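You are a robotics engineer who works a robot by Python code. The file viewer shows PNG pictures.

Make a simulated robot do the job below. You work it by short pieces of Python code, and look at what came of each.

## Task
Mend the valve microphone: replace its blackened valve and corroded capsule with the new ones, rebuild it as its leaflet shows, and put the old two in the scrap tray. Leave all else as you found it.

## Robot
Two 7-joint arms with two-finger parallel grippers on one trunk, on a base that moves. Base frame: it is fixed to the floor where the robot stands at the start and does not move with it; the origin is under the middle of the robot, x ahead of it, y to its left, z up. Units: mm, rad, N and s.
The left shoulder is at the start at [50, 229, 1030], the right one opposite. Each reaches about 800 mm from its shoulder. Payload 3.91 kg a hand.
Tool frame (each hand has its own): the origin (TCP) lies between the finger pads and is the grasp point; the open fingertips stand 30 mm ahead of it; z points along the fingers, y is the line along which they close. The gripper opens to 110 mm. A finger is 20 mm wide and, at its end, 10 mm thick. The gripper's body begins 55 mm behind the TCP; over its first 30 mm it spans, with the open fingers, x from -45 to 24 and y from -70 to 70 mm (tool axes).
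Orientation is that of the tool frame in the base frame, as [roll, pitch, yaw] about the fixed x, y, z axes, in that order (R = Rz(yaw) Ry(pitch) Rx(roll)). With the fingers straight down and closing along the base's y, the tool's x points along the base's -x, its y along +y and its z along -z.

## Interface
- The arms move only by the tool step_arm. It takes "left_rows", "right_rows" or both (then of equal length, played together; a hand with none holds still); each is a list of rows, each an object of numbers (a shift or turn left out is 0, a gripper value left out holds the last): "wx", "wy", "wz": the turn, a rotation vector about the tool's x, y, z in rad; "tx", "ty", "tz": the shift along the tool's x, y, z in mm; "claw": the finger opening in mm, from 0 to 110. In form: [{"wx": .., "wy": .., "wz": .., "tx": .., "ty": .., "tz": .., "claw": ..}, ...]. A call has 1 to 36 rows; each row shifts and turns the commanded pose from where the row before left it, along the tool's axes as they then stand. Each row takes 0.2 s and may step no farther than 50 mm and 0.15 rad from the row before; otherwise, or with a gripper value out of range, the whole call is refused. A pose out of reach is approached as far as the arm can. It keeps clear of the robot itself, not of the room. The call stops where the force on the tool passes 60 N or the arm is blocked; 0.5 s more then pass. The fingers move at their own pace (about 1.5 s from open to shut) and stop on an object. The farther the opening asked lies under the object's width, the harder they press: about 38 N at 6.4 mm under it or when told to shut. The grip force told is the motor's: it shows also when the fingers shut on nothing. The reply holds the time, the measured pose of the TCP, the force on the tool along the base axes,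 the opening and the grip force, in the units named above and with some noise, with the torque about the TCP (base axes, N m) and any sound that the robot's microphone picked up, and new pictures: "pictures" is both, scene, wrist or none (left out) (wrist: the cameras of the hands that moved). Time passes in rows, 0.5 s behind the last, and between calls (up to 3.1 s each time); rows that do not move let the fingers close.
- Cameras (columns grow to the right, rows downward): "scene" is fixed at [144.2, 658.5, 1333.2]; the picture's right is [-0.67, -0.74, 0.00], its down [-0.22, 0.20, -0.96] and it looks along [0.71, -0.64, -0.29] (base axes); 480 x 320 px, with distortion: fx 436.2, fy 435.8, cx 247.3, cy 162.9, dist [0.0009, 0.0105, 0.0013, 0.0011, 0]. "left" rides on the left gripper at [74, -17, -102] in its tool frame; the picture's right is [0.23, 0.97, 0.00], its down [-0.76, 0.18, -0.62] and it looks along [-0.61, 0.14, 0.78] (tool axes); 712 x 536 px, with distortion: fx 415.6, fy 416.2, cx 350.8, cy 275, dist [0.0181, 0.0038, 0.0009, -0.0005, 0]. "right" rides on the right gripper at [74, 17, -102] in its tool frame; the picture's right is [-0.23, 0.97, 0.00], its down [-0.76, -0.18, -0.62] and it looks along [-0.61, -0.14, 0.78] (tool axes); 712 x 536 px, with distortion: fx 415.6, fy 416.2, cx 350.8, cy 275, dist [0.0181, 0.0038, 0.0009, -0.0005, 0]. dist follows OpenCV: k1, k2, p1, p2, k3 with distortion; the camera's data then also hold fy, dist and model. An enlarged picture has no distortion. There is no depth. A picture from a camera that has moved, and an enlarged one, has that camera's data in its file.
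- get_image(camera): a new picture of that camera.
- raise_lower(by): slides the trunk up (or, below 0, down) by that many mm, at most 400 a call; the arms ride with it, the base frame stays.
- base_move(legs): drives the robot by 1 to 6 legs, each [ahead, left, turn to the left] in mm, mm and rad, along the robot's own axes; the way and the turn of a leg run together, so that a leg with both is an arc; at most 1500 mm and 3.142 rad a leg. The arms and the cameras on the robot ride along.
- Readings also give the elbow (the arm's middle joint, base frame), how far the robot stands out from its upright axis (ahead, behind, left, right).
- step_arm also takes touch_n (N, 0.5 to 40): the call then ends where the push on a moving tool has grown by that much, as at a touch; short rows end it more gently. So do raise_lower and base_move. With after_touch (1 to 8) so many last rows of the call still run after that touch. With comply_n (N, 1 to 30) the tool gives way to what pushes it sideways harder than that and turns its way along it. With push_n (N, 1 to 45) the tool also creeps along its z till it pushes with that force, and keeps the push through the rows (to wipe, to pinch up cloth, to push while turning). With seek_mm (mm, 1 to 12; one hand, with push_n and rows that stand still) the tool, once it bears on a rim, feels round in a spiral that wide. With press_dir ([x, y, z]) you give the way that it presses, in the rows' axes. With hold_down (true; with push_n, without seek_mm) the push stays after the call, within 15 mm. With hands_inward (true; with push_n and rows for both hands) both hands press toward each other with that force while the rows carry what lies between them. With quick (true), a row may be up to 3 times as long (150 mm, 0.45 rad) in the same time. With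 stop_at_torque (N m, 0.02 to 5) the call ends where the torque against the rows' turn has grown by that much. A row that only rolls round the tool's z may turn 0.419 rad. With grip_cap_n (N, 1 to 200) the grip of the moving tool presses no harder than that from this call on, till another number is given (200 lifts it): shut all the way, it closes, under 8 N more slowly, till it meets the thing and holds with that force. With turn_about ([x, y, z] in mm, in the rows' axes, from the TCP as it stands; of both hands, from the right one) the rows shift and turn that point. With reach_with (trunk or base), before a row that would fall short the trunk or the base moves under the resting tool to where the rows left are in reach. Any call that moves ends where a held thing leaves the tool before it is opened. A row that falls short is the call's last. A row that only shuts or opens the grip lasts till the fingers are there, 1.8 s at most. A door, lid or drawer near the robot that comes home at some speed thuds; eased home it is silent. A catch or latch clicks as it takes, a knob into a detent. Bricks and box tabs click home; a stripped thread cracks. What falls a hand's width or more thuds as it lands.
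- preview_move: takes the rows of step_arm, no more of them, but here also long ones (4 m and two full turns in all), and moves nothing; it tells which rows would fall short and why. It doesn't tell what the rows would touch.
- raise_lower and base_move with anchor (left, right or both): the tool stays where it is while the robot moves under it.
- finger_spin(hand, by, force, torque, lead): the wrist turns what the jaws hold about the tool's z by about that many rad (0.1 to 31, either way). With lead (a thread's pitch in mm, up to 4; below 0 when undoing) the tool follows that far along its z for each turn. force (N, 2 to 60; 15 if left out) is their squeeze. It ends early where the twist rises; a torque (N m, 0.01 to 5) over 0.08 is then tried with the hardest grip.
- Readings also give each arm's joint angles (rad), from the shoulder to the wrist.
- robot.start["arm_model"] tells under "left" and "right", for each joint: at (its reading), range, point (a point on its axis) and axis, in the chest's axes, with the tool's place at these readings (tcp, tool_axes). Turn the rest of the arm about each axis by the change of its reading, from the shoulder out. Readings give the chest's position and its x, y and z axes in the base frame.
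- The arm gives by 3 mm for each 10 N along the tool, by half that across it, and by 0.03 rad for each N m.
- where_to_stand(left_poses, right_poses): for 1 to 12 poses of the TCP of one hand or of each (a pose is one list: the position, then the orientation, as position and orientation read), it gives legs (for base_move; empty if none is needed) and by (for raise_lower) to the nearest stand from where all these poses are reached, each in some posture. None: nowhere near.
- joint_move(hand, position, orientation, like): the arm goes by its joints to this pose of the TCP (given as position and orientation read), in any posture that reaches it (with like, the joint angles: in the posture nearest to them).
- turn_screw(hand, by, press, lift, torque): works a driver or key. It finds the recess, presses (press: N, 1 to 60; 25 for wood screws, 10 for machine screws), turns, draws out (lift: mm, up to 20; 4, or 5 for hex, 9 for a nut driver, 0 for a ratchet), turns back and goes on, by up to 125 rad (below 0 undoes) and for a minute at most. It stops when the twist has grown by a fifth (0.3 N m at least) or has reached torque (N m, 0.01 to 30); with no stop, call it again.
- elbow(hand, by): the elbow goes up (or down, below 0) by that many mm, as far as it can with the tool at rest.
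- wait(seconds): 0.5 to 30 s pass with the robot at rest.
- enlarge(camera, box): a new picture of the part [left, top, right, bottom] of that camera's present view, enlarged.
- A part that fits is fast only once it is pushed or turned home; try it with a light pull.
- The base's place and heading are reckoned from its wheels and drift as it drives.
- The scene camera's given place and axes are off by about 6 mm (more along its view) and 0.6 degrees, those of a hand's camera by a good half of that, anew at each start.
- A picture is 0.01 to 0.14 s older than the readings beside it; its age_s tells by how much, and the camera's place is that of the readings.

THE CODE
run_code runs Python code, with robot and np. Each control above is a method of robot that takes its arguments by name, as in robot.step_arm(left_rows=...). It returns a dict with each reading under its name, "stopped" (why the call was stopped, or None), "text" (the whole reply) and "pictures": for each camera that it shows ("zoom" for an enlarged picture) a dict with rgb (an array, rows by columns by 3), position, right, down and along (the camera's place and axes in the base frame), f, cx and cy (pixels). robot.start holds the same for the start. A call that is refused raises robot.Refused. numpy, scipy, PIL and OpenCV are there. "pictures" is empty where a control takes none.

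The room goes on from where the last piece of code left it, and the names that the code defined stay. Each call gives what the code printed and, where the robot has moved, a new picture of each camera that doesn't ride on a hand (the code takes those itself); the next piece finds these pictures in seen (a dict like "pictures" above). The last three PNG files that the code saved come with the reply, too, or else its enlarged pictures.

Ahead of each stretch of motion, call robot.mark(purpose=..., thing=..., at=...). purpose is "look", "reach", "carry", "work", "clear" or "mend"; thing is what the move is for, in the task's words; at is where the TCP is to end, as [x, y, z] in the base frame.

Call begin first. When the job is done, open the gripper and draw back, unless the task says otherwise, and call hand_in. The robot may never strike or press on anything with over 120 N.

Request:
begin()

```text
The code runs in /workdir/runs/start0.
time_s: 0.0
left_position: [335.3, 106.2, 1219.9]
left_orientation: [-3.14, -0.002, 3.141]
left_wrist_force: [-0.3, 0.1, -0.8]
left_wrist_torque: [0.01, 0.0, 0.02]
left_gripper_width: 109.8
left_gripper_force: 0.0
left_joint angles: [2.543, 0.435, -1.642, 1.405, 2.436, -2.011, 1.141]
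left_elbow: [213.9, 343.4, 1267.3]
right_position: [269.1, -104.3, 1240.1]
right_orientation: [3.138, 0.003, 3.141]
right_wrist_force: [-0.3, 0.4, 0.4]
right_wrist_torque: [-0.01, 0.0, 0.0]
right_gripper_width: 110.0
right_gripper_force: 0.0
right_joint angles: [2.693, 0.469, -1.644, 1.504, -0.538, 2.011, -1.894]
right_elbow: [177.2, -353.1, 1285.0]
trunk travel left (down, up): [-250.0, 253.0]
robot x, y, heading: [-1.1, -0.6, 0.002]
stands out: [382.0, 295.0, 405.0, 415.0]
chest position: [-0.7, -0.1, 1030.8]
chest axes: [[1.0, 0.0, 0.0], [0.0, 1.0, 0.0], [0.0, 0.0, 1.0]]
at 0 s; pictures: scene
```

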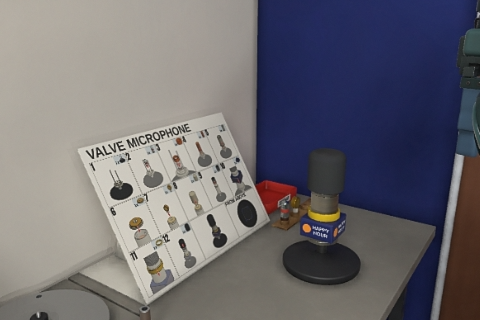

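```python
from PIL import Image
import cv2
print(robot.start.keys())
print(robot.start['text'])
r=robot.enlarge(camera='scene',box=[70,105,280,310]); Image.fromarray(r['pictures']['zoom']['rgb']).save('a.png')
print(r['pictures']['zoom']['rgb'].shape)
r=robot.enlarge(camera='scene',box=[240,135,380,295]); Image.fromarray(r['pictures']['zoom']['rgb']).save('b.png')
r=robot.get_image(camera='left'); L=r['pictures']['left']
r=robot.get_image(camera='right'); R_=r['pictures']['right']
Image.fromarray(np.hstack([L['rgb'],R_['rgb']])).save('c.png')
print({k:v for k,v in L.items() if k!='rgb'})
```

```text
dict_keys(['stopped', 'text', 'time_s', 'left_position', 'left_orientation', 'left_wrist_force', 'left_wrist_torque', 'left_gripper_width', 'left_gripper_force', 'left_joint angles', 'left_elbow', 'right_position', 'right_orientation', 'right_wrist_force', 'right_wrist_torque', 'right_gripper_width', 'right_gripper_force', 'right_joint angles', 'right_elbow', 'trunk travel left (down, up)', 'robot x, y, heading', 'stands out', 'chest position', 'chest axes', 'pictures', 'arm_model'])
time_s: 0.0
left_position: [335.3, 106.2, 1219.9]
left_orientation: [-3.14, -0.002, 3.141]
left_wrist_force: [-0.3, 0.1, -0.8]
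left_wrist_torque: [0.01, 0.0, 0.02]
left_gripper_width: 109.8
left_gripper_force: 0.0
left_joint angles: [2.543, 0.435, -1.642, 1.405, 2.436, -2.011, 1.141]
left_elbow: [213.9, 343.4, 1267.3]
right_position: [269.1, -104.3, 1240.1]
right_orientation: [3.138, 0.003, 3.141]
right_wrist_force: [-0.3, 0.4, 0.4]
right_wrist_torque: [-0.01, 0.0, 0.0]
right_gripper_width: 110.0
right_gripper_force: 0.0
right_joint angles: [2.693, 0.469, -1.644, 1.504, -0.538, 2.011, -1.894]
right_elbow: [177.2, -353.1, 1285.0]
trunk travel left (down, up): [-250.0, 253.0]
robot x, y, heading: [-1.1, -0.6, 0.002]
stands out: [382.0, 295.0, 405.0, 415.0]
chest position: [-0.7, -0.1, 1030.8]
chest axes: [[1.0, 0.0, 0.0], [0.0, 1.0, 0.0], [0.0, 0.0, 1.0]]
(320, 480, 3)
{'position': array([ 261.4,   88.2, 1321.7]), 'right': array([-0.2273,  0.9738, -0.0013]), 'down': array([0.7612, 0.1785, 0.6234]), 'along': array([ 0.6074,  0.1406, -0.7818]), 'f': 415.6, 'cx': 350.8, 'cy': 275.0, 'fy': 416.2, 'dist': array([ 0.0181,  0.0038,  0.0009, -0.0005,  0.    ]), 'model': 'radial', 'age_s': 0.103}
at 0 s; pictures: a.png, b.png, c.png
```

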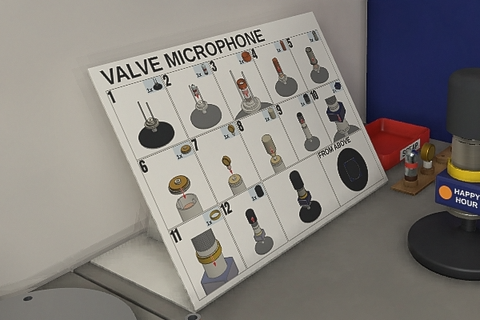

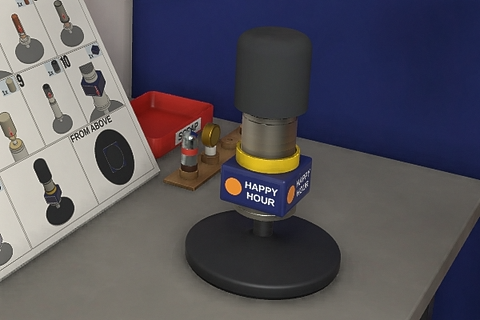

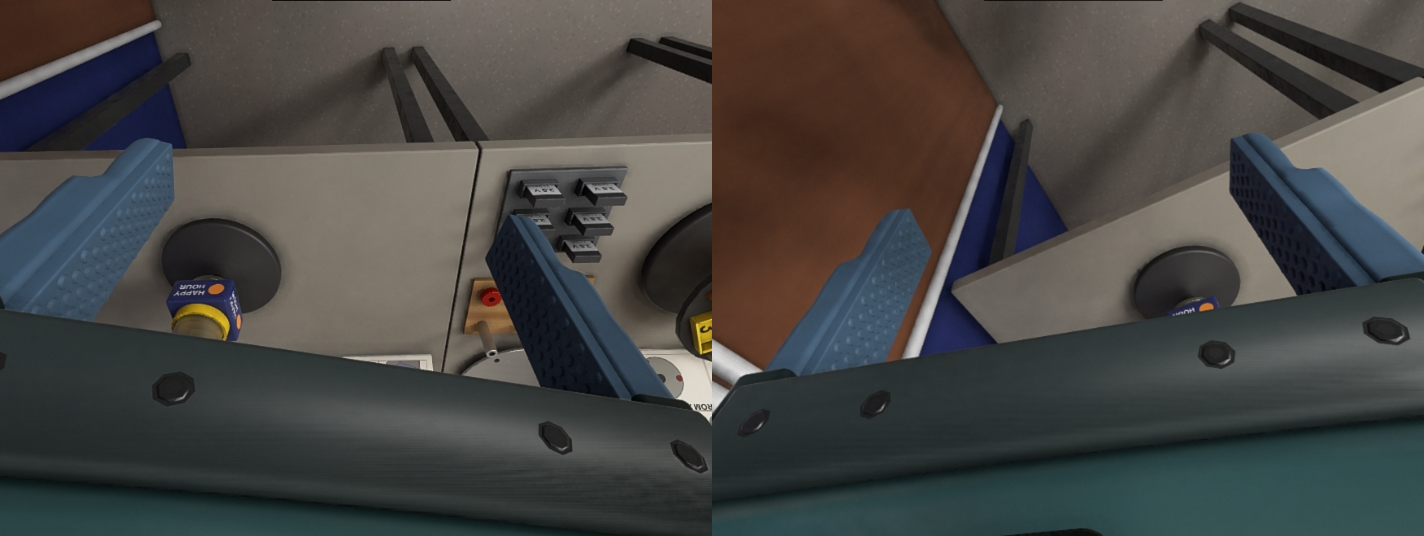

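```python
def zoom(cam,box):
    r=robot.enlarge(camera=cam,box=[int(b) for b in box]); return r['pictures']['zoom']
def zc(cam,cx,cy,w=80,h=None):
    if h is None: h=w*(2/3 if cam=='scene' else 536/712)
    return zoom(cam,[round(cx-w/2),round(cy-h/2),round(cx+w/2),round(cy+h/2)])
def mosaic(cam,x0,y0,nx,ny,w=78,h=52):
    rows=[]
    for j in range(ny):
        rows.append(np.hstack([zoom(cam,[x0+i*w,y0+j*h,x0+(i+1)*w,y0+(j+1)*h])['rgb'] for i in range(nx)]))
    return np.vstack(rows)
m=mosaic('scene',75,105,3,4)
print(m.shape)
Image.fromarray(m).save('a.png')
m2=mosaic('scene',235,140,2,3)
Image.fromarray(m2).save('b.png')
```

```text
(1280, 1440, 3)
at 0 s; pictures: a.png, b.png
```

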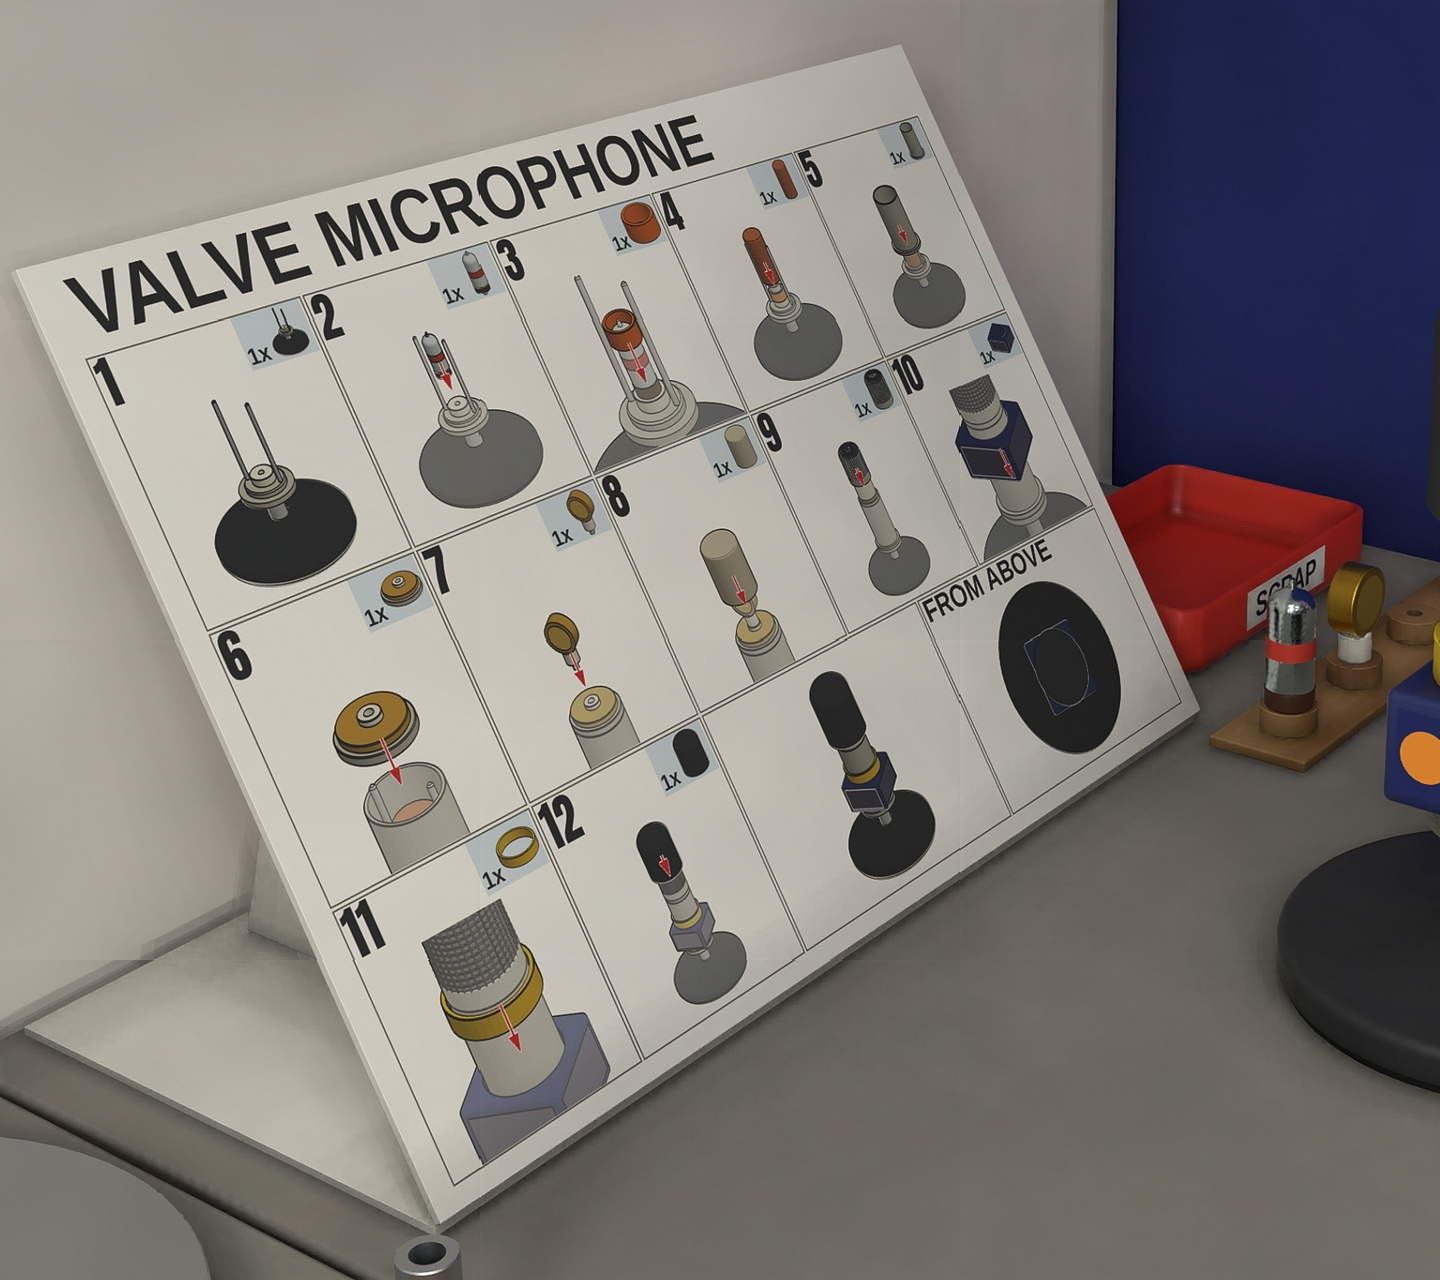

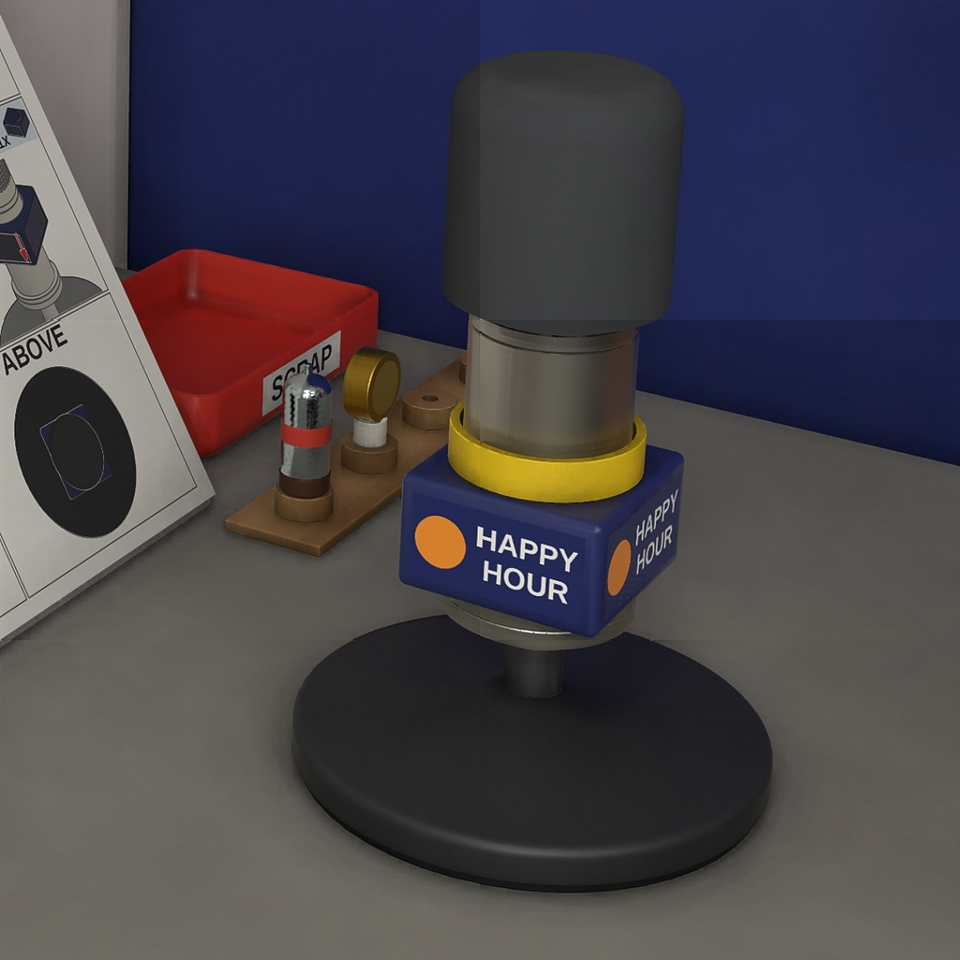

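```python
def px(u,v): return (75+u/1440*234,105+v/1280*208)
cs=[(280,480),(470,410),(640,350),(780,300),(910,250),(395,770),(590,690),(740,600),(875,520),(1000,450),(510,1030),(690,910)]
ims=[]
for c in cs:
    x,y=px(*c)
    z=zoom('scene',[x-30,y-20,x+30,y+20])['rgb']
    ims.append(z)
Image.fromarray(np.vstack([np.hstack(ims[i*3:i*3+3]) for i in range(4)])).save('a.png')
z=zoom('left',[120,180,330,350]); print(z['rgb'].shape,{k:v for k,v in z.items() if k!='rgb'})
Image.fromarray(z['rgb']).save('b.png')
import json
print(robot.start['arm_model'])
```

```text
(539, 712, 3) {'position': array([ 261.4,   88.2, 1321.7]), 'right': array([-0.2273,  0.9738, -0.0013]), 'down': array([0.7612, 0.1785, 0.6234]), 'along': array([ 0.6074,  0.1406, -0.7818]), 'f': 1320.4, 'cx': 753.1, 'cy': 301.1, 'age_s': 0.103}
{'left': {'at': [2.54242, 0.43494, -1.64253, 1.40482, 2.43613, -2.0101, 1.14214], 'range': [[-1.15192, 2.96706], [-0.40143, 2.56563], [-2.56563, 2.56563], [0.03491, 2.51327], [-2.86234, 2.86234], [-2.00713, 2.00713], [-3.00197, 3.00197]], 'point': [[50.0, 164.6, 0.0], [50.0, 229.0, 0.0], [97.6, 268.2, 69.7], [214.5, 341.5, 238.3], [259.7, 273.8, 293.0], [336.5, 106.0, 379.9], [336.5, 105.9, 324.9]], 'axis': [[0.0, -1.0, 0.0], [-0.8258, 0.0, 0.5639], [-0.5114, -0.4213, -0.749], [0.8067, 0.0649, -0.5874], [-0.3765, 0.8226, -0.4261], [-0.9095, -0.4157, 0.0011], [0.0006, 0.0013, 1.0]], 'slides': [False, False, False, False, False, False, False], 'tcp': [336.4, 105.8, 189.9], 'tool_axes': [[-1.0, -0.0001, 0.0006], [-0.0001, 1.0, -0.0013], [-0.0006, -0.0013, -1.0]]}, 'right': {'at': [2.69269, 0.47019, -1.64445, 1.5043, -0.53774, 2.00992, -1.89351], 'range': [[-1.15192, 2.96706], [-0.40143, 2.56563], [-2.56563, 2.56563], [0.03491, 2.51327], [-2.86234, 2.86234], [-2.00713, 2.00713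], [-3.00197, 3.00197]], 'point': [[50.0, -164.6, 0.0], [50.0, -229.0, 0.0], [86.0, -271.1, 74.7], [175.2, -351.7, 256.5], [210.2, -279.6, 313.1], [268.8, -104.8, 400.3], [268.9, -104.7, 345.3]], 'axis': [[0.0, -1.0, 0.0], [0.9009, 0.0, -0.434], [0.3869, -0.4531, 0.8031], [-0.884, 0.0656, 0.4629], [0.2876, 0.8569, 0.4277], [-0.948, 0.3182, -0.0001], [0.001, 0.0027, -1.0]], 'slides': [False, False, False, False, False, False, False], 'tcp': [269.0, -104.3, 210.3], 'tool_axes': [[-1.0, 0.001, -0.001], [0.001, 1.0, 0.0027], [0.001, 0.0027, -1.0]]}}
at 0 s; pictures: a.png, b.png
```

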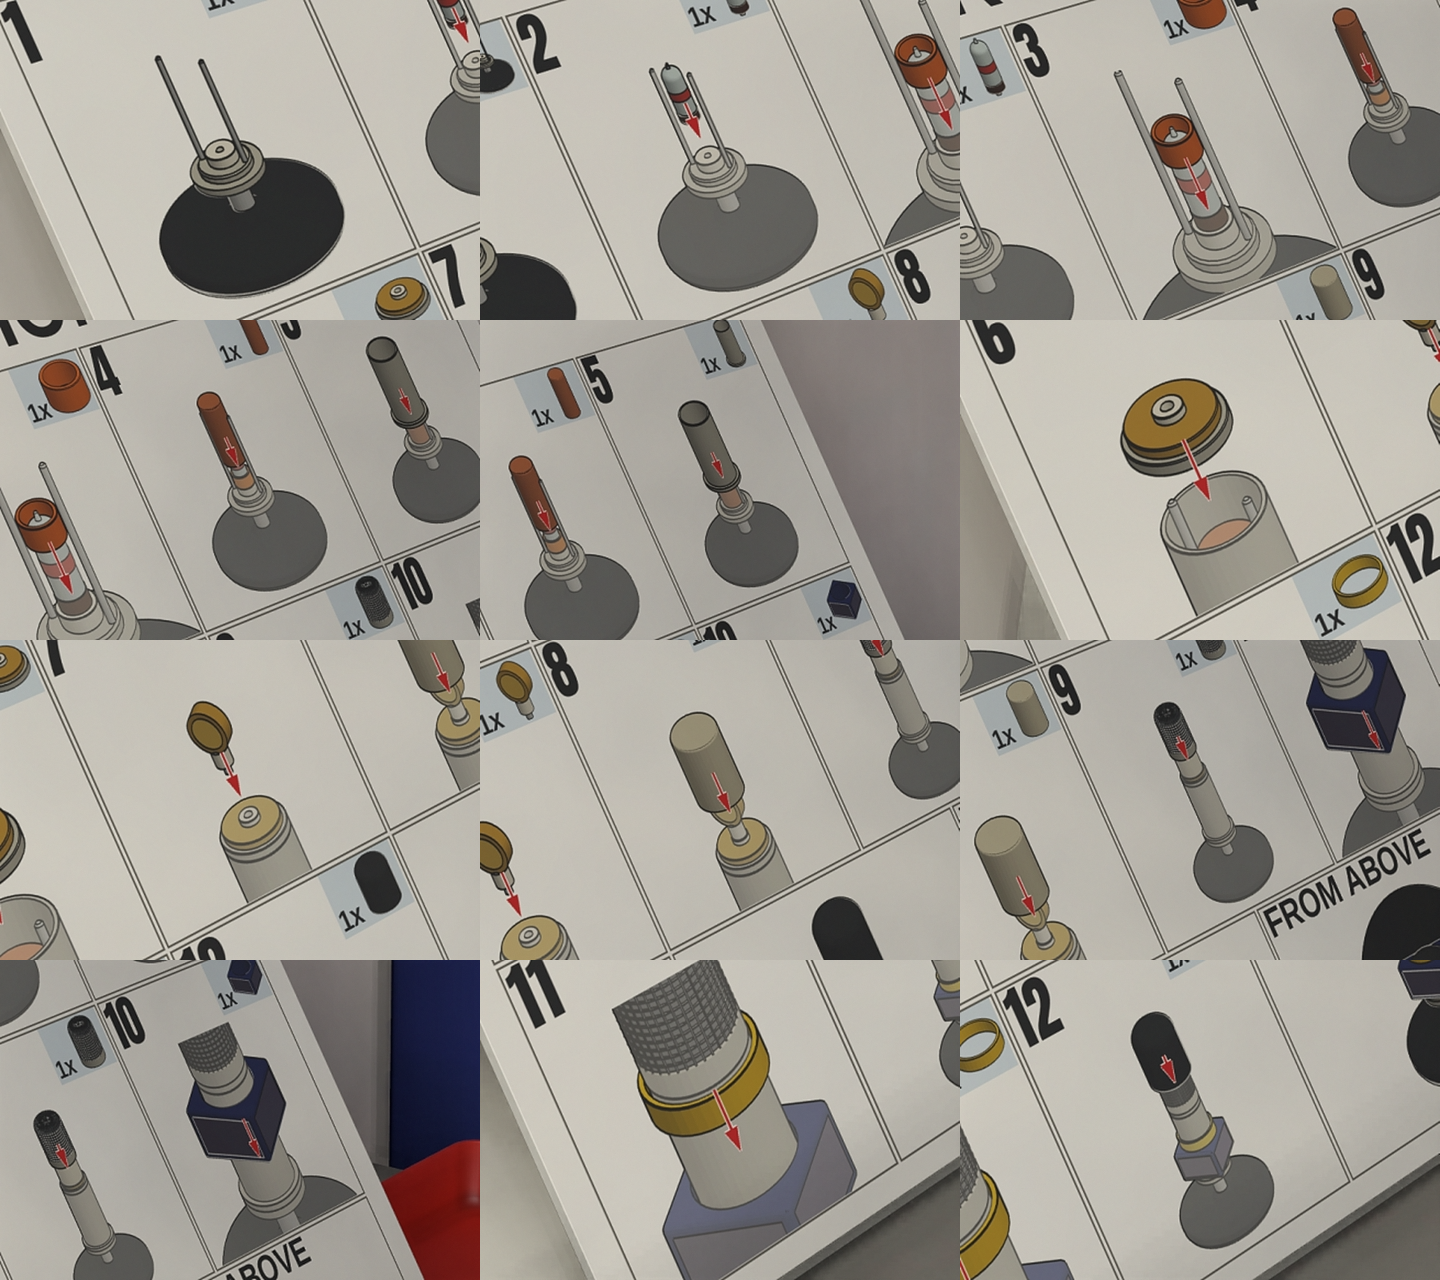

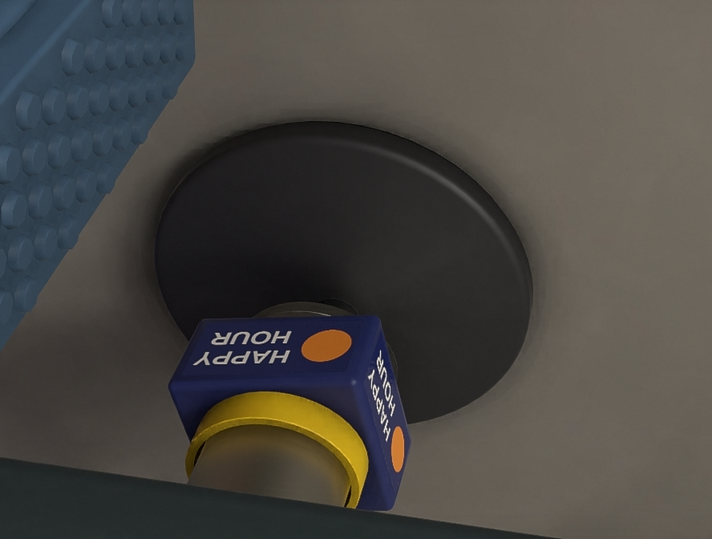

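```python
from scipy.spatial.transform import Rotation as Rot
from scipy.optimize import least_squares
np.set_printoptions(precision=2,suppress=True,linewidth=150)
def ray(P,u,v):
    fx=P['f']; fy=P.get('fy',fx)
    if 'dist' in P and P['dist'] is not None:
        K=np.array([[fx,0,P['cx']],[0,fy,P['cy']],[0,0,1.]])
        x,y=cv2.undistortPoints(np.array([[[u,v]]],float),K,np.array(P['dist'],float))[0,0]
    else:
        x=(u-P['cx'])/fx; y=(v-P['cy'])/fy
    d=np.array(P['along'])+x*np.array(P['right'])+y*np.array(P['down'])
    return np.array(P['position'],float),d/np.linalg.norm(d)
def proj(P,X):
    X=np.atleast_2d(np.array(X,float))-np.array(P['position'])
    c=np.stack([X@np.array(P['right']),X@np.array(P['down']),X@np.array(P['along'])],1)
    x=c[:,0]/c[:,2]; y=c[:,1]/c[:,2]
    if 'dist' in P and P['dist'] is not None:
        k1,k2,p1,p2,k3=P['dist']; r2=x*x+y*y; s=1+k1*r2+k2*r2**2+k3*r2**3
        x,y=x*s+2*p1*x*y+p2*(r2+2*x*x), y*s+p1*(r2+2*y*y)+2*p2*x*y
    return np.stack([P['f']*x+P['cx'],P.get('fy',P['f'])*y+P['cy']],1)
def tri(*rays):
    A=np.zeros((3,3));b=np.zeros(3)
    for o,d in rays:
        M=np.eye(3)-np.outer(d,d);A+=M;b+=M@o
    X=np.linalg.solve(A,b)
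    return X,[round(float(np.linalg.norm(np.cross(X-o,d))),1) for o,d in rays]
def onz(P,u,v,z):
    o,d=ray(P,u,v); return o+d*(z-o[2])/d[2]
S=robot.get_image(camera='scene')['pictures']['scene']
print({k:v for k,v in S.items() if k!='rgb'})
zs=zoom('scene',[235,140,313,192]); print({k:v for k,v in zs.items() if k!='rgb'})
ZL=z
ZR=zoom('right',[400,220,560,340]); 
ZS=zoom('scene',[270,195,375,265]);
Image.fromarray(ZR['rgb']).save('a.png');Image.fromarray(cv2.resize(ZS['rgb'],None,fx=2,fy=2,interpolation=cv2.INTER_CUBIC)).save('b.png')
print({k:v for k,v in ZS.items() if k!='rgb'})
```

```text
{'position': array([ 144.2,  658.5, 1333.2]), 'right': array([-0.67, -0.74,  0.  ]), 'down': array([-0.22,  0.2 , -0.96]), 'along': array([ 0.71, -0.64, -0.29]), 'f': 436.2, 'cx': 247.3, 'cy': 162.9, 'fy': 435.8, 'dist': array([0.  , 0.01, 0.  , 0.  , 0.  ]), 'model': 'radial', 'age_s': 0.082}
{'position': array([ 144.2,  658.5, 1333.2]), 'right': array([-0.67, -0.74,  0.  ]), 'down': array([-0.22,  0.2 , -0.96]), 'along': array([ 0.71, -0.64, -0.29]), 'f': 2679.5, 'cx': 75.8, 'cy': 140.9, 'age_s': 0.082}
{'position': array([ 144.2,  658.5, 1333.2]), 'right': array([-0.67, -0.74,  0.  ]), 'down': array([-0.22,  0.2 , -0.96]), 'along': array([ 0.71, -0.64, -0.29]), 'f': 1991.4, 'cx': -102.9, 'cy': -146.3, 'age_s': 0.082}
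at 0 s; pictures: a.png, b.png
```

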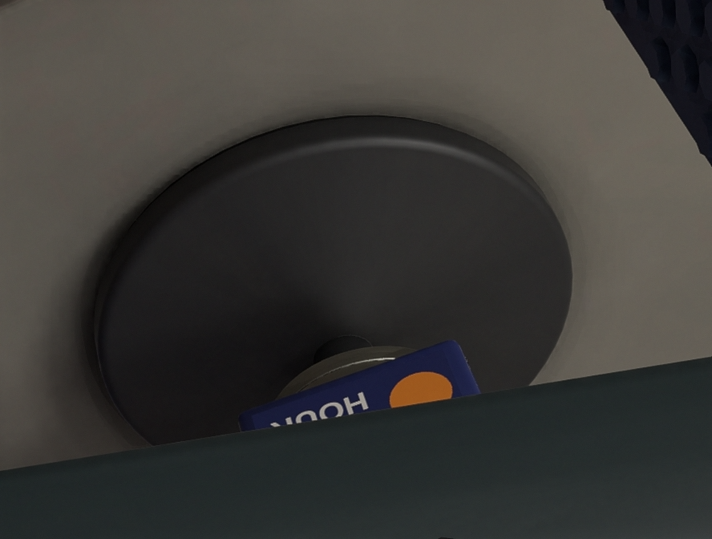

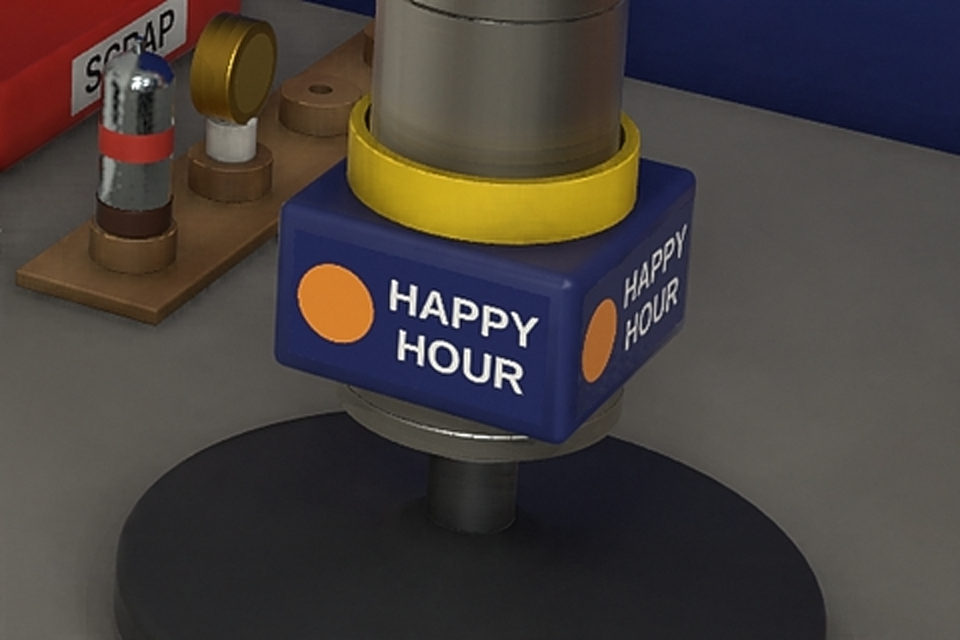

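```python
np.set_printoptions(precision=3,suppress=True,linewidth=150)
print(S['right'],S['down'],S['along'])
print(tri(ray(ZL,326,346),ray(ZR,420,390),ray(ZS,598/2-.25,340/2-.25)))
print(tri(ray(ZL,326,346),ray(ZR,420,390)))
print(tri(ray(ZL,326,346),ray(ZS,598/2,340/2)))
print(tri(ray(ZL,398,449),ray(ZS,336/2,303/2)))
# stem foot
print(tri(ray(ZL,335,315),ray(ZR,345,358),ray(ZS,472/2,515/2)))
```

```text
[-0.67  -0.742  0.   ] [-0.218  0.197 -0.956] [ 0.709 -0.64  -0.294]
(array([602.702,   9.191, 950.666]), [3.8, 6.0, 3.2])
(array([594.49 ,   8.706, 956.931]), [4.5, 4.5])
(array([607.821,   5.817, 949.639]), [0.4, 0.4])
(array([656.048,  35.355, 950.274]), [0.8, 0.8])
(array([641.046,  -0.434, 890.674]), [3.9, 4.8, 2.4])
at 0 s; pictures: none, as the robot has not moved
```

```python
z1=zoom('scene',[400,200,460,240]); z2=zoom('right',[215,265,295,325])
z3=zoom('scene',[110,280,170,320]); z4=zoom('left',[420,310,520,385])
Image.fromarray(np.vstack([np.hstack([cv2.resize(z1['rgb'],(712,475)),cv2.resize(z3['rgb'],(712,475))]),np.hstack([z2['rgb'][:530],z4['rgb'][:530]])])).save('a.png')
print(z2['rgb'].shape,z4['rgb'].shape)
print(tri(ray(S,436,227),ray(R_,241,289)))
```

```text
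(539, 712, 3) (539, 712, 3)
(array([ 556.726, -337.766,  867.578]), [3.0, 3.0])
at 0 s; pictures: a.png
```

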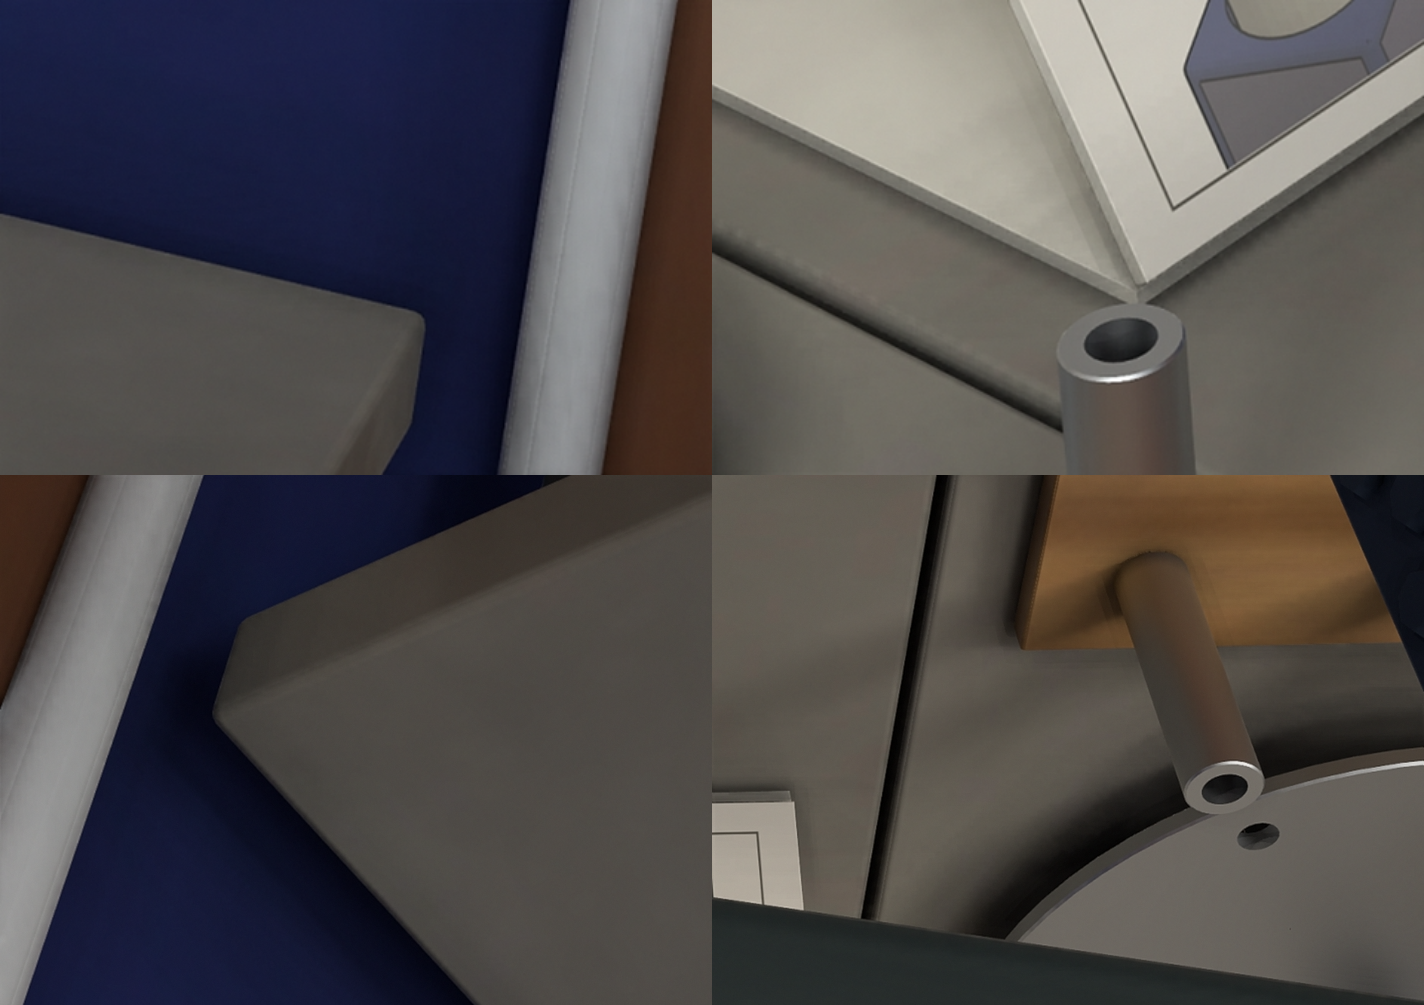

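```python
k=480/712
print('post',tri(ray(z3,(1121-712)*k,340*k),ray(z4,1224-712,788-475)))
print('leaflet corner',tri(ray(z3,(1145-712)*k,285*k),ray(z4,793-712,801-475)))
print('tablecorner',tri(ray(z1,422*k,315*k),ray(z2,215,715-475)))
zt=872
for n,(u,v) in dict(tcorner=(435.5,226.5),leafL=(146,305),leafR=(270,221),rack_a=(272,226),rack_b=(287,230),valve=(284.3,224),caps=(295,216.5),empty=(305,209.5),tray_a=(268,214),tray_b=(296,194),wall=(256,184),base=(321.5,264),edge=(390,312)).items():
    print(n,onz(S,u,v,zt))
for n,(u,v) in dict(e1=(0,152),e2=(478,145),e3=(440,372),l1=(345,357),l2=(432,357),b1=(163,265),b2=(281,268)).items():
    print(n,onz(L,u,v,zt))
# plan view from scene
def plan(P,z,x0=400,x1=1100,y0=-450,y1=500,s=1.0):
    xs=np.arange(x1,x0,-s); ys=np.arange(y1,y0,-s)
    X,Y=np.meshgrid(xs,ys,indexing='ij')
    uv=proj(P,np.stack([X.ravel(),Y.ravel(),np.full(X.size,z)],1)).astype(np.float32)
    return cv2.remap(P['rgb'],uv[:,0].reshape(X.shape),uv[:,1].reshape(X.shape),cv2.INTER_LINEAR)
Image.fromarray(np.vstack([plan(S,zt),plan(L,zt)])).save('a.png')
```

```text
post (array([669.831, 392.517, 923.313]), [3.3, 3.3])
leaflet corner (array([759.813, 342.692, 861.436]), [3.2, 3.2])
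tablecorner (array([ 560.709, -342.777,  866.548]), [2.0, 2.0])
tcorner [ 558.868 -333.581  872.   ]
leafL [749.232 350.665 872.   ]
leafR [850.757 -56.113 872.   ]
rack_a [826.922 -39.228 872.   ]
rack_b [787.23  -50.178 872.   ]
valve [814.665 -69.913 872.   ]
caps [ 827.249 -123.214  872.   ]
empty [ 839.919 -176.983  872.   ]
tray_a [884.9   -82.832 872.   ]
tray_b [ 932.579 -244.751  872.   ]
wall [1073.305 -216.778  872.   ]
base [631.959  13.361 872.   ]
edge [453.989  51.915 872.   ]
e1 [ 529.728 -248.055  872.   ]
e2 [399.904 264.257 872.   ]
e3 [780.648 363.978 872.   ]
l1 [780.171 198.844 872.   ]
l2 [747.425 337.577 872.   ]
b1 [651.833 -82.242 872.   ]
b2 [620.633  73.533 872.   ]
at 0 s; pictures: a.png
```

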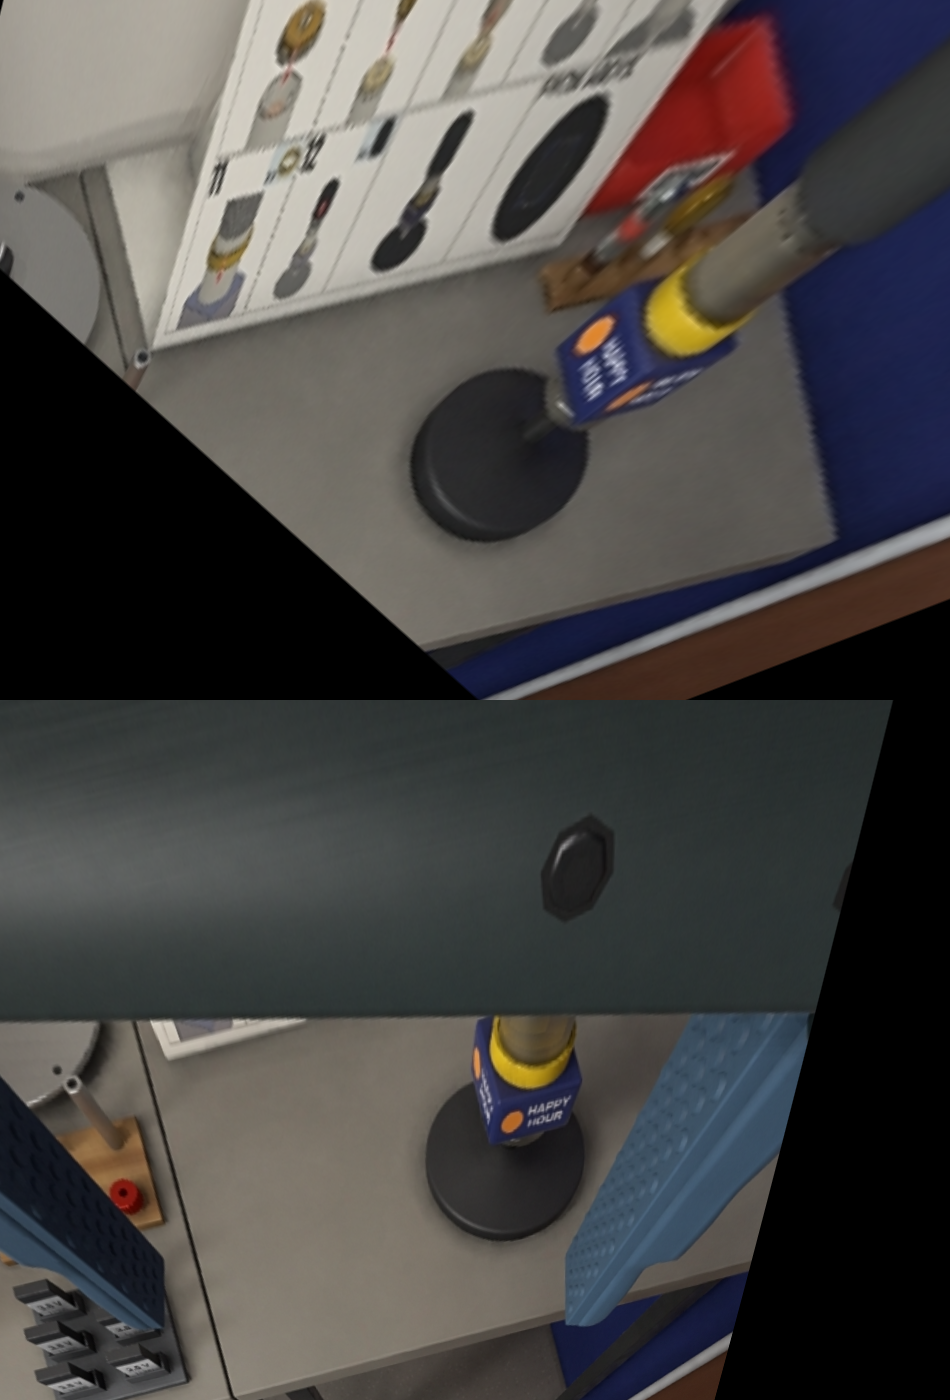

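```python
th=np.radians(14.2); U=np.array([np.cos(th),np.sin(th),0]); V=np.array([-np.sin(th),np.cos(th),0])
def uv(X): return np.array([X@U,X@V,X[2]])
for n,P,(u,v) in [('R frame foot',R_,(288,105)),('R wall floor',R_,(353,228)),('R door floor',R_,(228,3)),('L frame foot',L,(160,22)),('L wall floor',L,(187,146)),('L door floor',L,(152,2)),('R leg',R_,(315,121)),('L leg',L,(186,56)),('L leg2',L,(388,48)),('L leg3',L,(419,48)),('R leg2',R_,(492,25))]:
    X=onz(P,u,v,0); print(n,X,uv(X))
zt=865
for n,(u,v) in dict(tcorner=(435.5,226.5),leafL=(146,305),leafR=(270,221),rack_a=(272,226),rack_b=(287,230),tray_a=(268,214),tray_b=(296,194),wall=(256,184),edge=(390,312)).items():
    X=onz(S,u,v,zt);print(n,X,uv(X))
# heights on mic axis
def onaxis(P,u,v,c):
    o,d=ray(P,u,v); t=((np.array(c[:2])-o[:2])@d[:2])/(d[:2]@d[:2]); X=o+t*d
    n=np.array([-d[1],d[0]]);n/=np.linalg.norm(n)
    return X[2],(X[:2]-np.array(c[:2]))@n
def mp(u,v): return 235+(u+.5)/6.1538-.5,140+(v+.5)/6.1538-.5
C=np.array([645.,-2])
for n,p in dict(foamtopL=(452,95),foamtopR=(685,110),foamtop=(568,80),foambL=(443,290),foambR=(672,305),tubeL=(467,330),tubeR=(638,338),ringTL=(449,420),ringTR=(646,437),ringBL=(449,455),ringBR=(644,472),flangeL=(442,605),flangeR=(635,615),stemL=(506,685),stemR=(562,688),baseL=(293,735),baseR=(773,760)).items():
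    print(n,np.round(onaxis(S,*mp(*p),C),1))
```

```text
R frame foot [ 537.118 -361.194    0.   ] [ 432.103 -481.917    0.   ]
R wall floor [1019.45  -266.047    0.   ] [ 923.038 -507.996    0.   ]
R door floor [ 250.337 -433.082    0.   ] [ 136.449 -481.259    0.   ]
L frame foot [ 549.928 -379.047   -0.   ] [ 440.142 -502.366   -0.   ]
L wall floor [ 887.827 -314.165    0.   ] [ 783.633 -522.356    0.   ]
L door floor [ 507.982 -396.686    0.   ] [ 395.151 -509.177    0.   ]
R leg [ 603.187 -293.459    0.   ] [ 512.769 -432.459    0.   ]
L leg [ 618.499 -312.465    0.   ] [ 522.951 -454.64     0.   ]
L leg2 [466.308 242.2     0.   ] [511.473 120.411   0.   ]
L leg3 [446.547 327.459   0.   ] [513.231 207.912   0.   ]
R leg2 [465.93  259.332   0.   ] [515.309 137.112   0.   ]
tcorner [ 565.162 -348.638  865.   ] [ 462.37  -476.624  865.   ]
leafL [758.415 345.993 865.   ] [820.117 149.376 865.   ]
leafR [861.481 -66.959 865.   ] [ 818.734 -276.241  865.   ]
rack_a [837.284 -49.818 865.   ] [ 799.48  -253.687  865.   ]
rack_b [796.99  -60.934 865.   ] [ 757.691 -254.58   865.   ]
tray_a [896.142 -94.084 865.   ] [ 845.681 -311.04   865.   ]
tray_b [ 944.545 -258.46   865.   ] [ 852.283 -482.267  865.   ]
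wall [1087.407 -230.063  865.   ] [ 997.745 -489.782  865.   ]
edge [458.691  42.709 865.   ] [455.153 -71.117 865.   ]
foamtopL [1097.3   36.3]
foamtopR [1096.3  -36.1]
foamtop [1103.7    0.4]
foambL [1031.3   36.6]
foambR [1031.2  -36.2]
tubeL [1017.8   28.3]
tubeR [1018.9  -26.3]
ringTL [985.8  32.8]
ringTR [984.9 -30.8]
ringBL [973.3  32.4]
ringBR [972.5 -30.9]
flangeL [918.5  32.5]
flangeR [920.9 -31.1]
stemL [890.1   9.9]
stemR [890.9  -8.7]
baseL [867.9  81.3]
baseR [875.4 -78.9]
at 0 s; pictures: none, as the robot has not moved
```

```python
AM=robot.start['arm_model']
def fk(h,q):
    m=AM[h]; R=np.eye(3); t=np.zeros(3); pts=[]
    for i in range(7):
        a=np.array(m['axis'][i]);a=a/np.linalg.norm(a);p=np.array(m['point'][i])
        pts.append(R@p+t)
        Ri=Rot.from_rotvec(a*(q[i]-m['at'][i])).as_matrix()
        t=t+R@(p-Ri@p); R=R@Ri
    return R@np.array(m['tcp'])+t, R@np.array(m['tool_axes']).T, pts
def ik_all(h,p,R,n=40,seed=0):
    rng=np.random.default_rng(seed); lo,hi=np.array(AM[h]['range']).T; out=[]
    for k in range(n):
        q0=lo+(hi-lo)*rng.random(7)
        def f(q):
            pp,RR,_=fk(h,q); return np.r_[(pp-p)/200,Rot.from_matrix(RR@R.T).as_rotvec()]
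        s=least_squares(f,q0,bounds=(lo,hi),max_nfev=60)
        if s.cost<1e-6: out.append(s.x)
    return out
def Rside(head,pitch):
    # tool z along heading, pitched down; tool x (camera) up
    z=np.array([np.cos(head)*np.cos(pitch),np.sin(head)*np.cos(pitch),-np.sin(pitch)])
    x=np.array([np.cos(head)*np.sin(pitch),np.sin(head)*np.sin(pitch),np.cos(pitch)])
    return np.stack([x,np.cross(z,x),z],1)
def Rdown(xhead):
    x=np.array([np.cos(xhead),np.sin(xhead),0]); z=np.array([0,0,-1.])
    return np.stack([x,np.cross(z,x),z],1)
def rpy(R): return Rot.from_matrix(R).as_euler('xyz')
def Rm(o): return Rot.from_euler('xyz',o).as_matrix()
import time
def rep(h,name,p,R,ru=170,rv=30,cz=1230):
    pc=np.array(p,float)-[ru,rv,cz]
    sol=ik_all(h,pc,R,14)
    lo,hi=np.array(AM[h]['range']).T
    print(h,name,len(sol))
    sol.sort(key=lambda q:-np.min(np.minimum(q-lo,hi-q)))
    for q in sol[:4]:
        e=fk(h,q)[2][3]+[ru,rv,cz]
        print('   ',np.round(q,2),'elbow',np.round(e),'margin %.2f'%np.min(np.minimum(q-lo,hi-q)))
t0=time.time()
d=np.radians
rep('left','foam',[610,-160,1070],Rside(0,d(30)))
rep('left','above',[610,-160,1170],Rside(0,d(30)))
rep('left','flag',[610,-160,955],Rside(0,d(30)))
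rep('left','park',[560,80,890],Rside(0,d(30)))
rep('left','parkfar',[740,-20,900],Rside(0,d(30)))
rep('right','mic',[625,-160,1000],Rdown(d(90)))
rep('right','michigh',[625,-160,1150],Rdown(d(90)))
rep('right','valve',[785,-275,940],Rdown(d(90)))
rep('right','park',[540,-330,890],Rdown(d(90)))
print(time.time()-t0)
print(robot.preview_move(left_rows=[{'tx':-40,'tz':20}]))
```

```text
left foam 3
    [ 1.59 -0.37 -1.79  1.47 -2.53  1.68  1.9 ] elbow [ 502.  128. 1231.] margin 0.03
    [ 0.88 -0.4  -1.27  1.47 -0.28 -1.79 -1.92] elbow [ 438.  121. 1058.] margin 0.00
    [ 0.88 -0.4  -1.27  1.47  2.85  1.79  1.22] elbow [ 437.  120. 1057.] margin 0.00
left above 2
    [ 1.72 -0.35 -1.57  1.48 -2.46  1.77  1.73] elbow [ 502.  135. 1272.] margin 0.06
    [ 1.44 -0.37 -1.37  1.48 -2.81  1.91  1.48] elbow [ 500.  128. 1197.] margin 0.03
left flag 3
    [ 0.5  -0.4  -1.2   1.31 -0.65 -1.48 -1.94] elbow [360. 122. 989.] margin 0.00
    [ 0.49 -0.4  -1.19  1.31  2.48  1.47  1.2 ] elbow [359. 121. 989.] margin 0.00
    [ 0.49 -0.4  -1.19  1.31 -0.67 -1.47 -1.95] elbow [357. 121. 988.] margin 0.00
left park 2
    [ 0.49  0.46 -1.43  2.05 -0.5  -1.53 -1.69] elbow [357. 378. 978.] margin 0.46
    [ 1.53 -0.02 -2.5   2.05  0.29 -1.66 -0.55] elbow [ 529.  242. 1200.] margin 0.06
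left parkfar 5
    [ 0.65 -0.02 -1.1   1.3  -0.39 -1.16 -1.92] elbow [416. 235. 990.] margin 0.38
    [ 0.58 -0.06 -0.98  1.3  -0.47 -1.13 -2.01] elbow [398. 222. 978.] margin 0.34
    [ 1.35 -0.04 -2.09  1.3  -2.84  1.2   2.  ] elbow [ 519.  230. 1152.] margin 0.02
    [ 1.34 -0.03 -2.07  1.3  -2.85  1.2   1.99] elbow [ 519.  232. 1149.] margin 0.01
right mic 4
    [ 1.93  0.68 -2.18  1.81 -1.37  1.15 -0.57] elbow [ 459. -381. 1308.] margin 0.39
    [ 1.27  0.77 -1.31  1.81 -1.77  1.67 -0.57] elbow [ 447. -401. 1165.] margin 0.34
    [ 1.1   0.72 -1.08  1.81 -1.88  1.8  -0.61] elbow [ 442. -390. 1127.] margin 0.21
    [-1.08  2.55  0.77  1.81  1.91 -1.01  2.52] elbow [ 461. -359. 1344.] margin 0.01
right michigh 5
    [ 2.13  0.72 -1.96  1.75 -1.17  1.5  -0.64] elbow [ 432. -390. 1353.] margin 0.51
    [ 2.07  0.74 -1.88  1.75 -1.21  1.54 -0.62] elbow [ 436. -393. 1341.] margin 0.46
    [-0.81  2.51  0.89  1.75 -1.    1.33 -0.73] elbow [ 417. -368. 1401.] margin 0.05
    [ 1.51  0.71 -1.14  1.75 -1.54  1.96 -0.54] elbow [ 467. -388. 1224.] margin 0.04
right valve 6
    [ 1.44  0.52 -1.68  0.79 -1.53  1.37 -1.3 ] elbow [ 497. -335. 1190.] margin 0.64
    [ 1.13  0.42 -0.8   0.79 -2.25  1.65 -1.39] elbow [ 487. -313. 1119.] margin 0.36
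    [ 1.63  0.45 -2.23  0.79 -1.05  1.18 -1.35] elbow [ 507. -318. 1235.] margin 0.33
    [ 1.68 -0.13  2.39  0.79 -2.27 -1.12  1.13] elbow [ 529. -171. 1248.] margin 0.18
right park 6
    [ 0.66  1.27 -1.01  1.94 -1.92  1.36 -0.93] elbow [ 295. -490. 1150.] margin 0.57
    [ 1.18  1.3  -1.63  1.94  1.31 -1.21  2.26] elbow [ 313. -493. 1191.] margin 0.57
    [ 0.52 -0.39  0.85  1.94 -0.69 -1.95  0.56] elbow [378. -96. 983.] margin 0.01
    [ 1.94 -0.17  2.55  1.94 -1.68 -0.61  0.04] elbow [ 513. -158. 1325.] margin 0.01
27.907367944717407
{'stopped': None, 'text': 'every row is in reach', 'every row is in reach': '', 'pictures': {}}
at 0 s; pictures: scene
```

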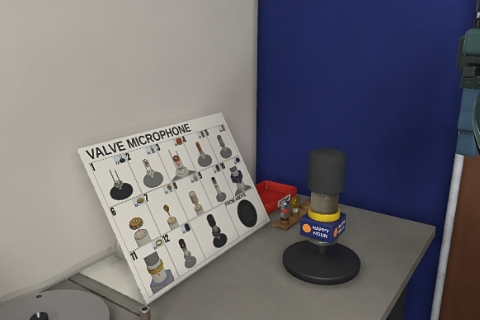

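```python
DB={}
def snap(name,cam,box=None):
    r=robot.get_image(camera=cam) if box is None else robot.enlarge(camera=cam,box=[int(round(b)) for b in box])
    P=dict(r['pictures'][cam if box is None else 'zoom']); P['cam']=cam
    DB[name]=P; return P
def save(fn,*ims,cols=2):
    ims=[i['rgb'] if isinstance(i,dict) else i for i in ims]
    H=max(i.shape[0] for i in ims);W=max(i.shape[1] for i in ims)
    cols=min(cols,len(ims)); n=-(-len(ims)//cols)
    o=np.zeros((H*n,W*cols,3),np.uint8)
    for k,i in enumerate(ims): o[(k//cols)*H:(k//cols)*H+i.shape[0],(k%cols)*W:(k%cols)*W+i.shape[1]]=i
    Image.fromarray(o).save(fn)
print(robot.get_image(camera='left')['text'])
FOUND=dict(scene=S,mos=m2,left=L,right=R_)
robot.mark(purpose='reach',thing='valve microphone',at=[450,280,1420])
r=robot.base_move(legs=[[162,76,0.248]]); print(r['text'])
snap('L1','left');snap('R1','right'); RD1=r
r=robot.raise_lower(by=190); print(r['text']); last=r; RD2=r
snap('L2','left');snap('R2','right')
save('a.png',DB['L1'],DB['R1'],DB['L2'],DB['R2'])
```

```text
taken
time_s: 1.8
left_position: [448.3, 278.3, 1220.8]
left_orientation: [-3.14, 0.001, -2.892]
left_wrist_force: [-0.3, -0.4, -0.4]
left_wrist_torque: [0.03, 0.01, 0.01]
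left_gripper_width: 109.8
left_gripper_force: 0.1
left_joint angles: [2.543, 0.435, -1.642, 1.405, 2.436, -2.011, 1.141]
left_elbow: [271.8, 474.1, 1267.9]
right_position: [433.4, 58.4, 1240.3]
right_orientation: [3.138, 0.004, -2.895]
right_wrist_force: [-0.7, 0.3, 0.0]
right_wrist_torque: [0.0, 0.02, 0.03]
right_gripper_width: 110.0
right_gripper_force: 0.0
right_joint angles: [2.693, 0.469, -1.644, 1.504, -0.538, 2.011, -1.894]
right_elbow: [405.8, -206.3, 1286.7]
trunk travel left (down, up): [-250.0, 253.0]
robot x, y, heading: [148.9, 92.9, 0.252]
stands out: [382.0, 295.0, 406.0, 415.0]
chest position: [148.3, 92.3, 1029.8]
chest axes: [[0.9691, 0.2465, -0.0002], [-0.2465, 0.9691, -0.0001], [0.0002, 0.0001, 1.0]]
time_s: 4.7
left_position: [448.4, 277.7, 1409.1]
left_orientation: [-3.14, 0.0, -2.892]
left_wrist_force: [-0.6, 0.6, -0.1]
left_wrist_torque: [0.01, -0.02, -0.01]
left_gripper_width: 109.8
left_gripper_force: 0.0
left_joint angles: [2.543, 0.433, -1.641, 1.4, 2.436, -2.012, 1.141]
left_elbow: [273.5, 476.6, 1458.0]
right_position: [434.2, 58.7, 1429.4]
right_orientation: [3.137, 0.002, -2.895]
right_wrist_force: [0.4, 0.0, 0.3]
right_wrist_torque: [0.0, 0.02, 0.02]
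right_gripper_width: 110.0
right_gripper_force: 0.0
right_joint angles: [2.693, 0.469, -1.644, 1.501, -0.538, 2.012, -1.894]
right_elbow: [407.1, -205.2, 1475.8]
trunk travel left (down, up): [-440.0, 63.0]
robot x, y, heading: [149.4, 93.3, 0.252]
stands out: [382.0, 295.0, 405.0, 415.0]
chest position: [149.6, 92.3, 1218.8]
chest axes: [[0.9691, 0.2467, -0.0001], [-0.2467, 0.9691, 0.0], [0.0001, 0.0, 1.0]]
at 5 s; pictures: scene, a.png
```

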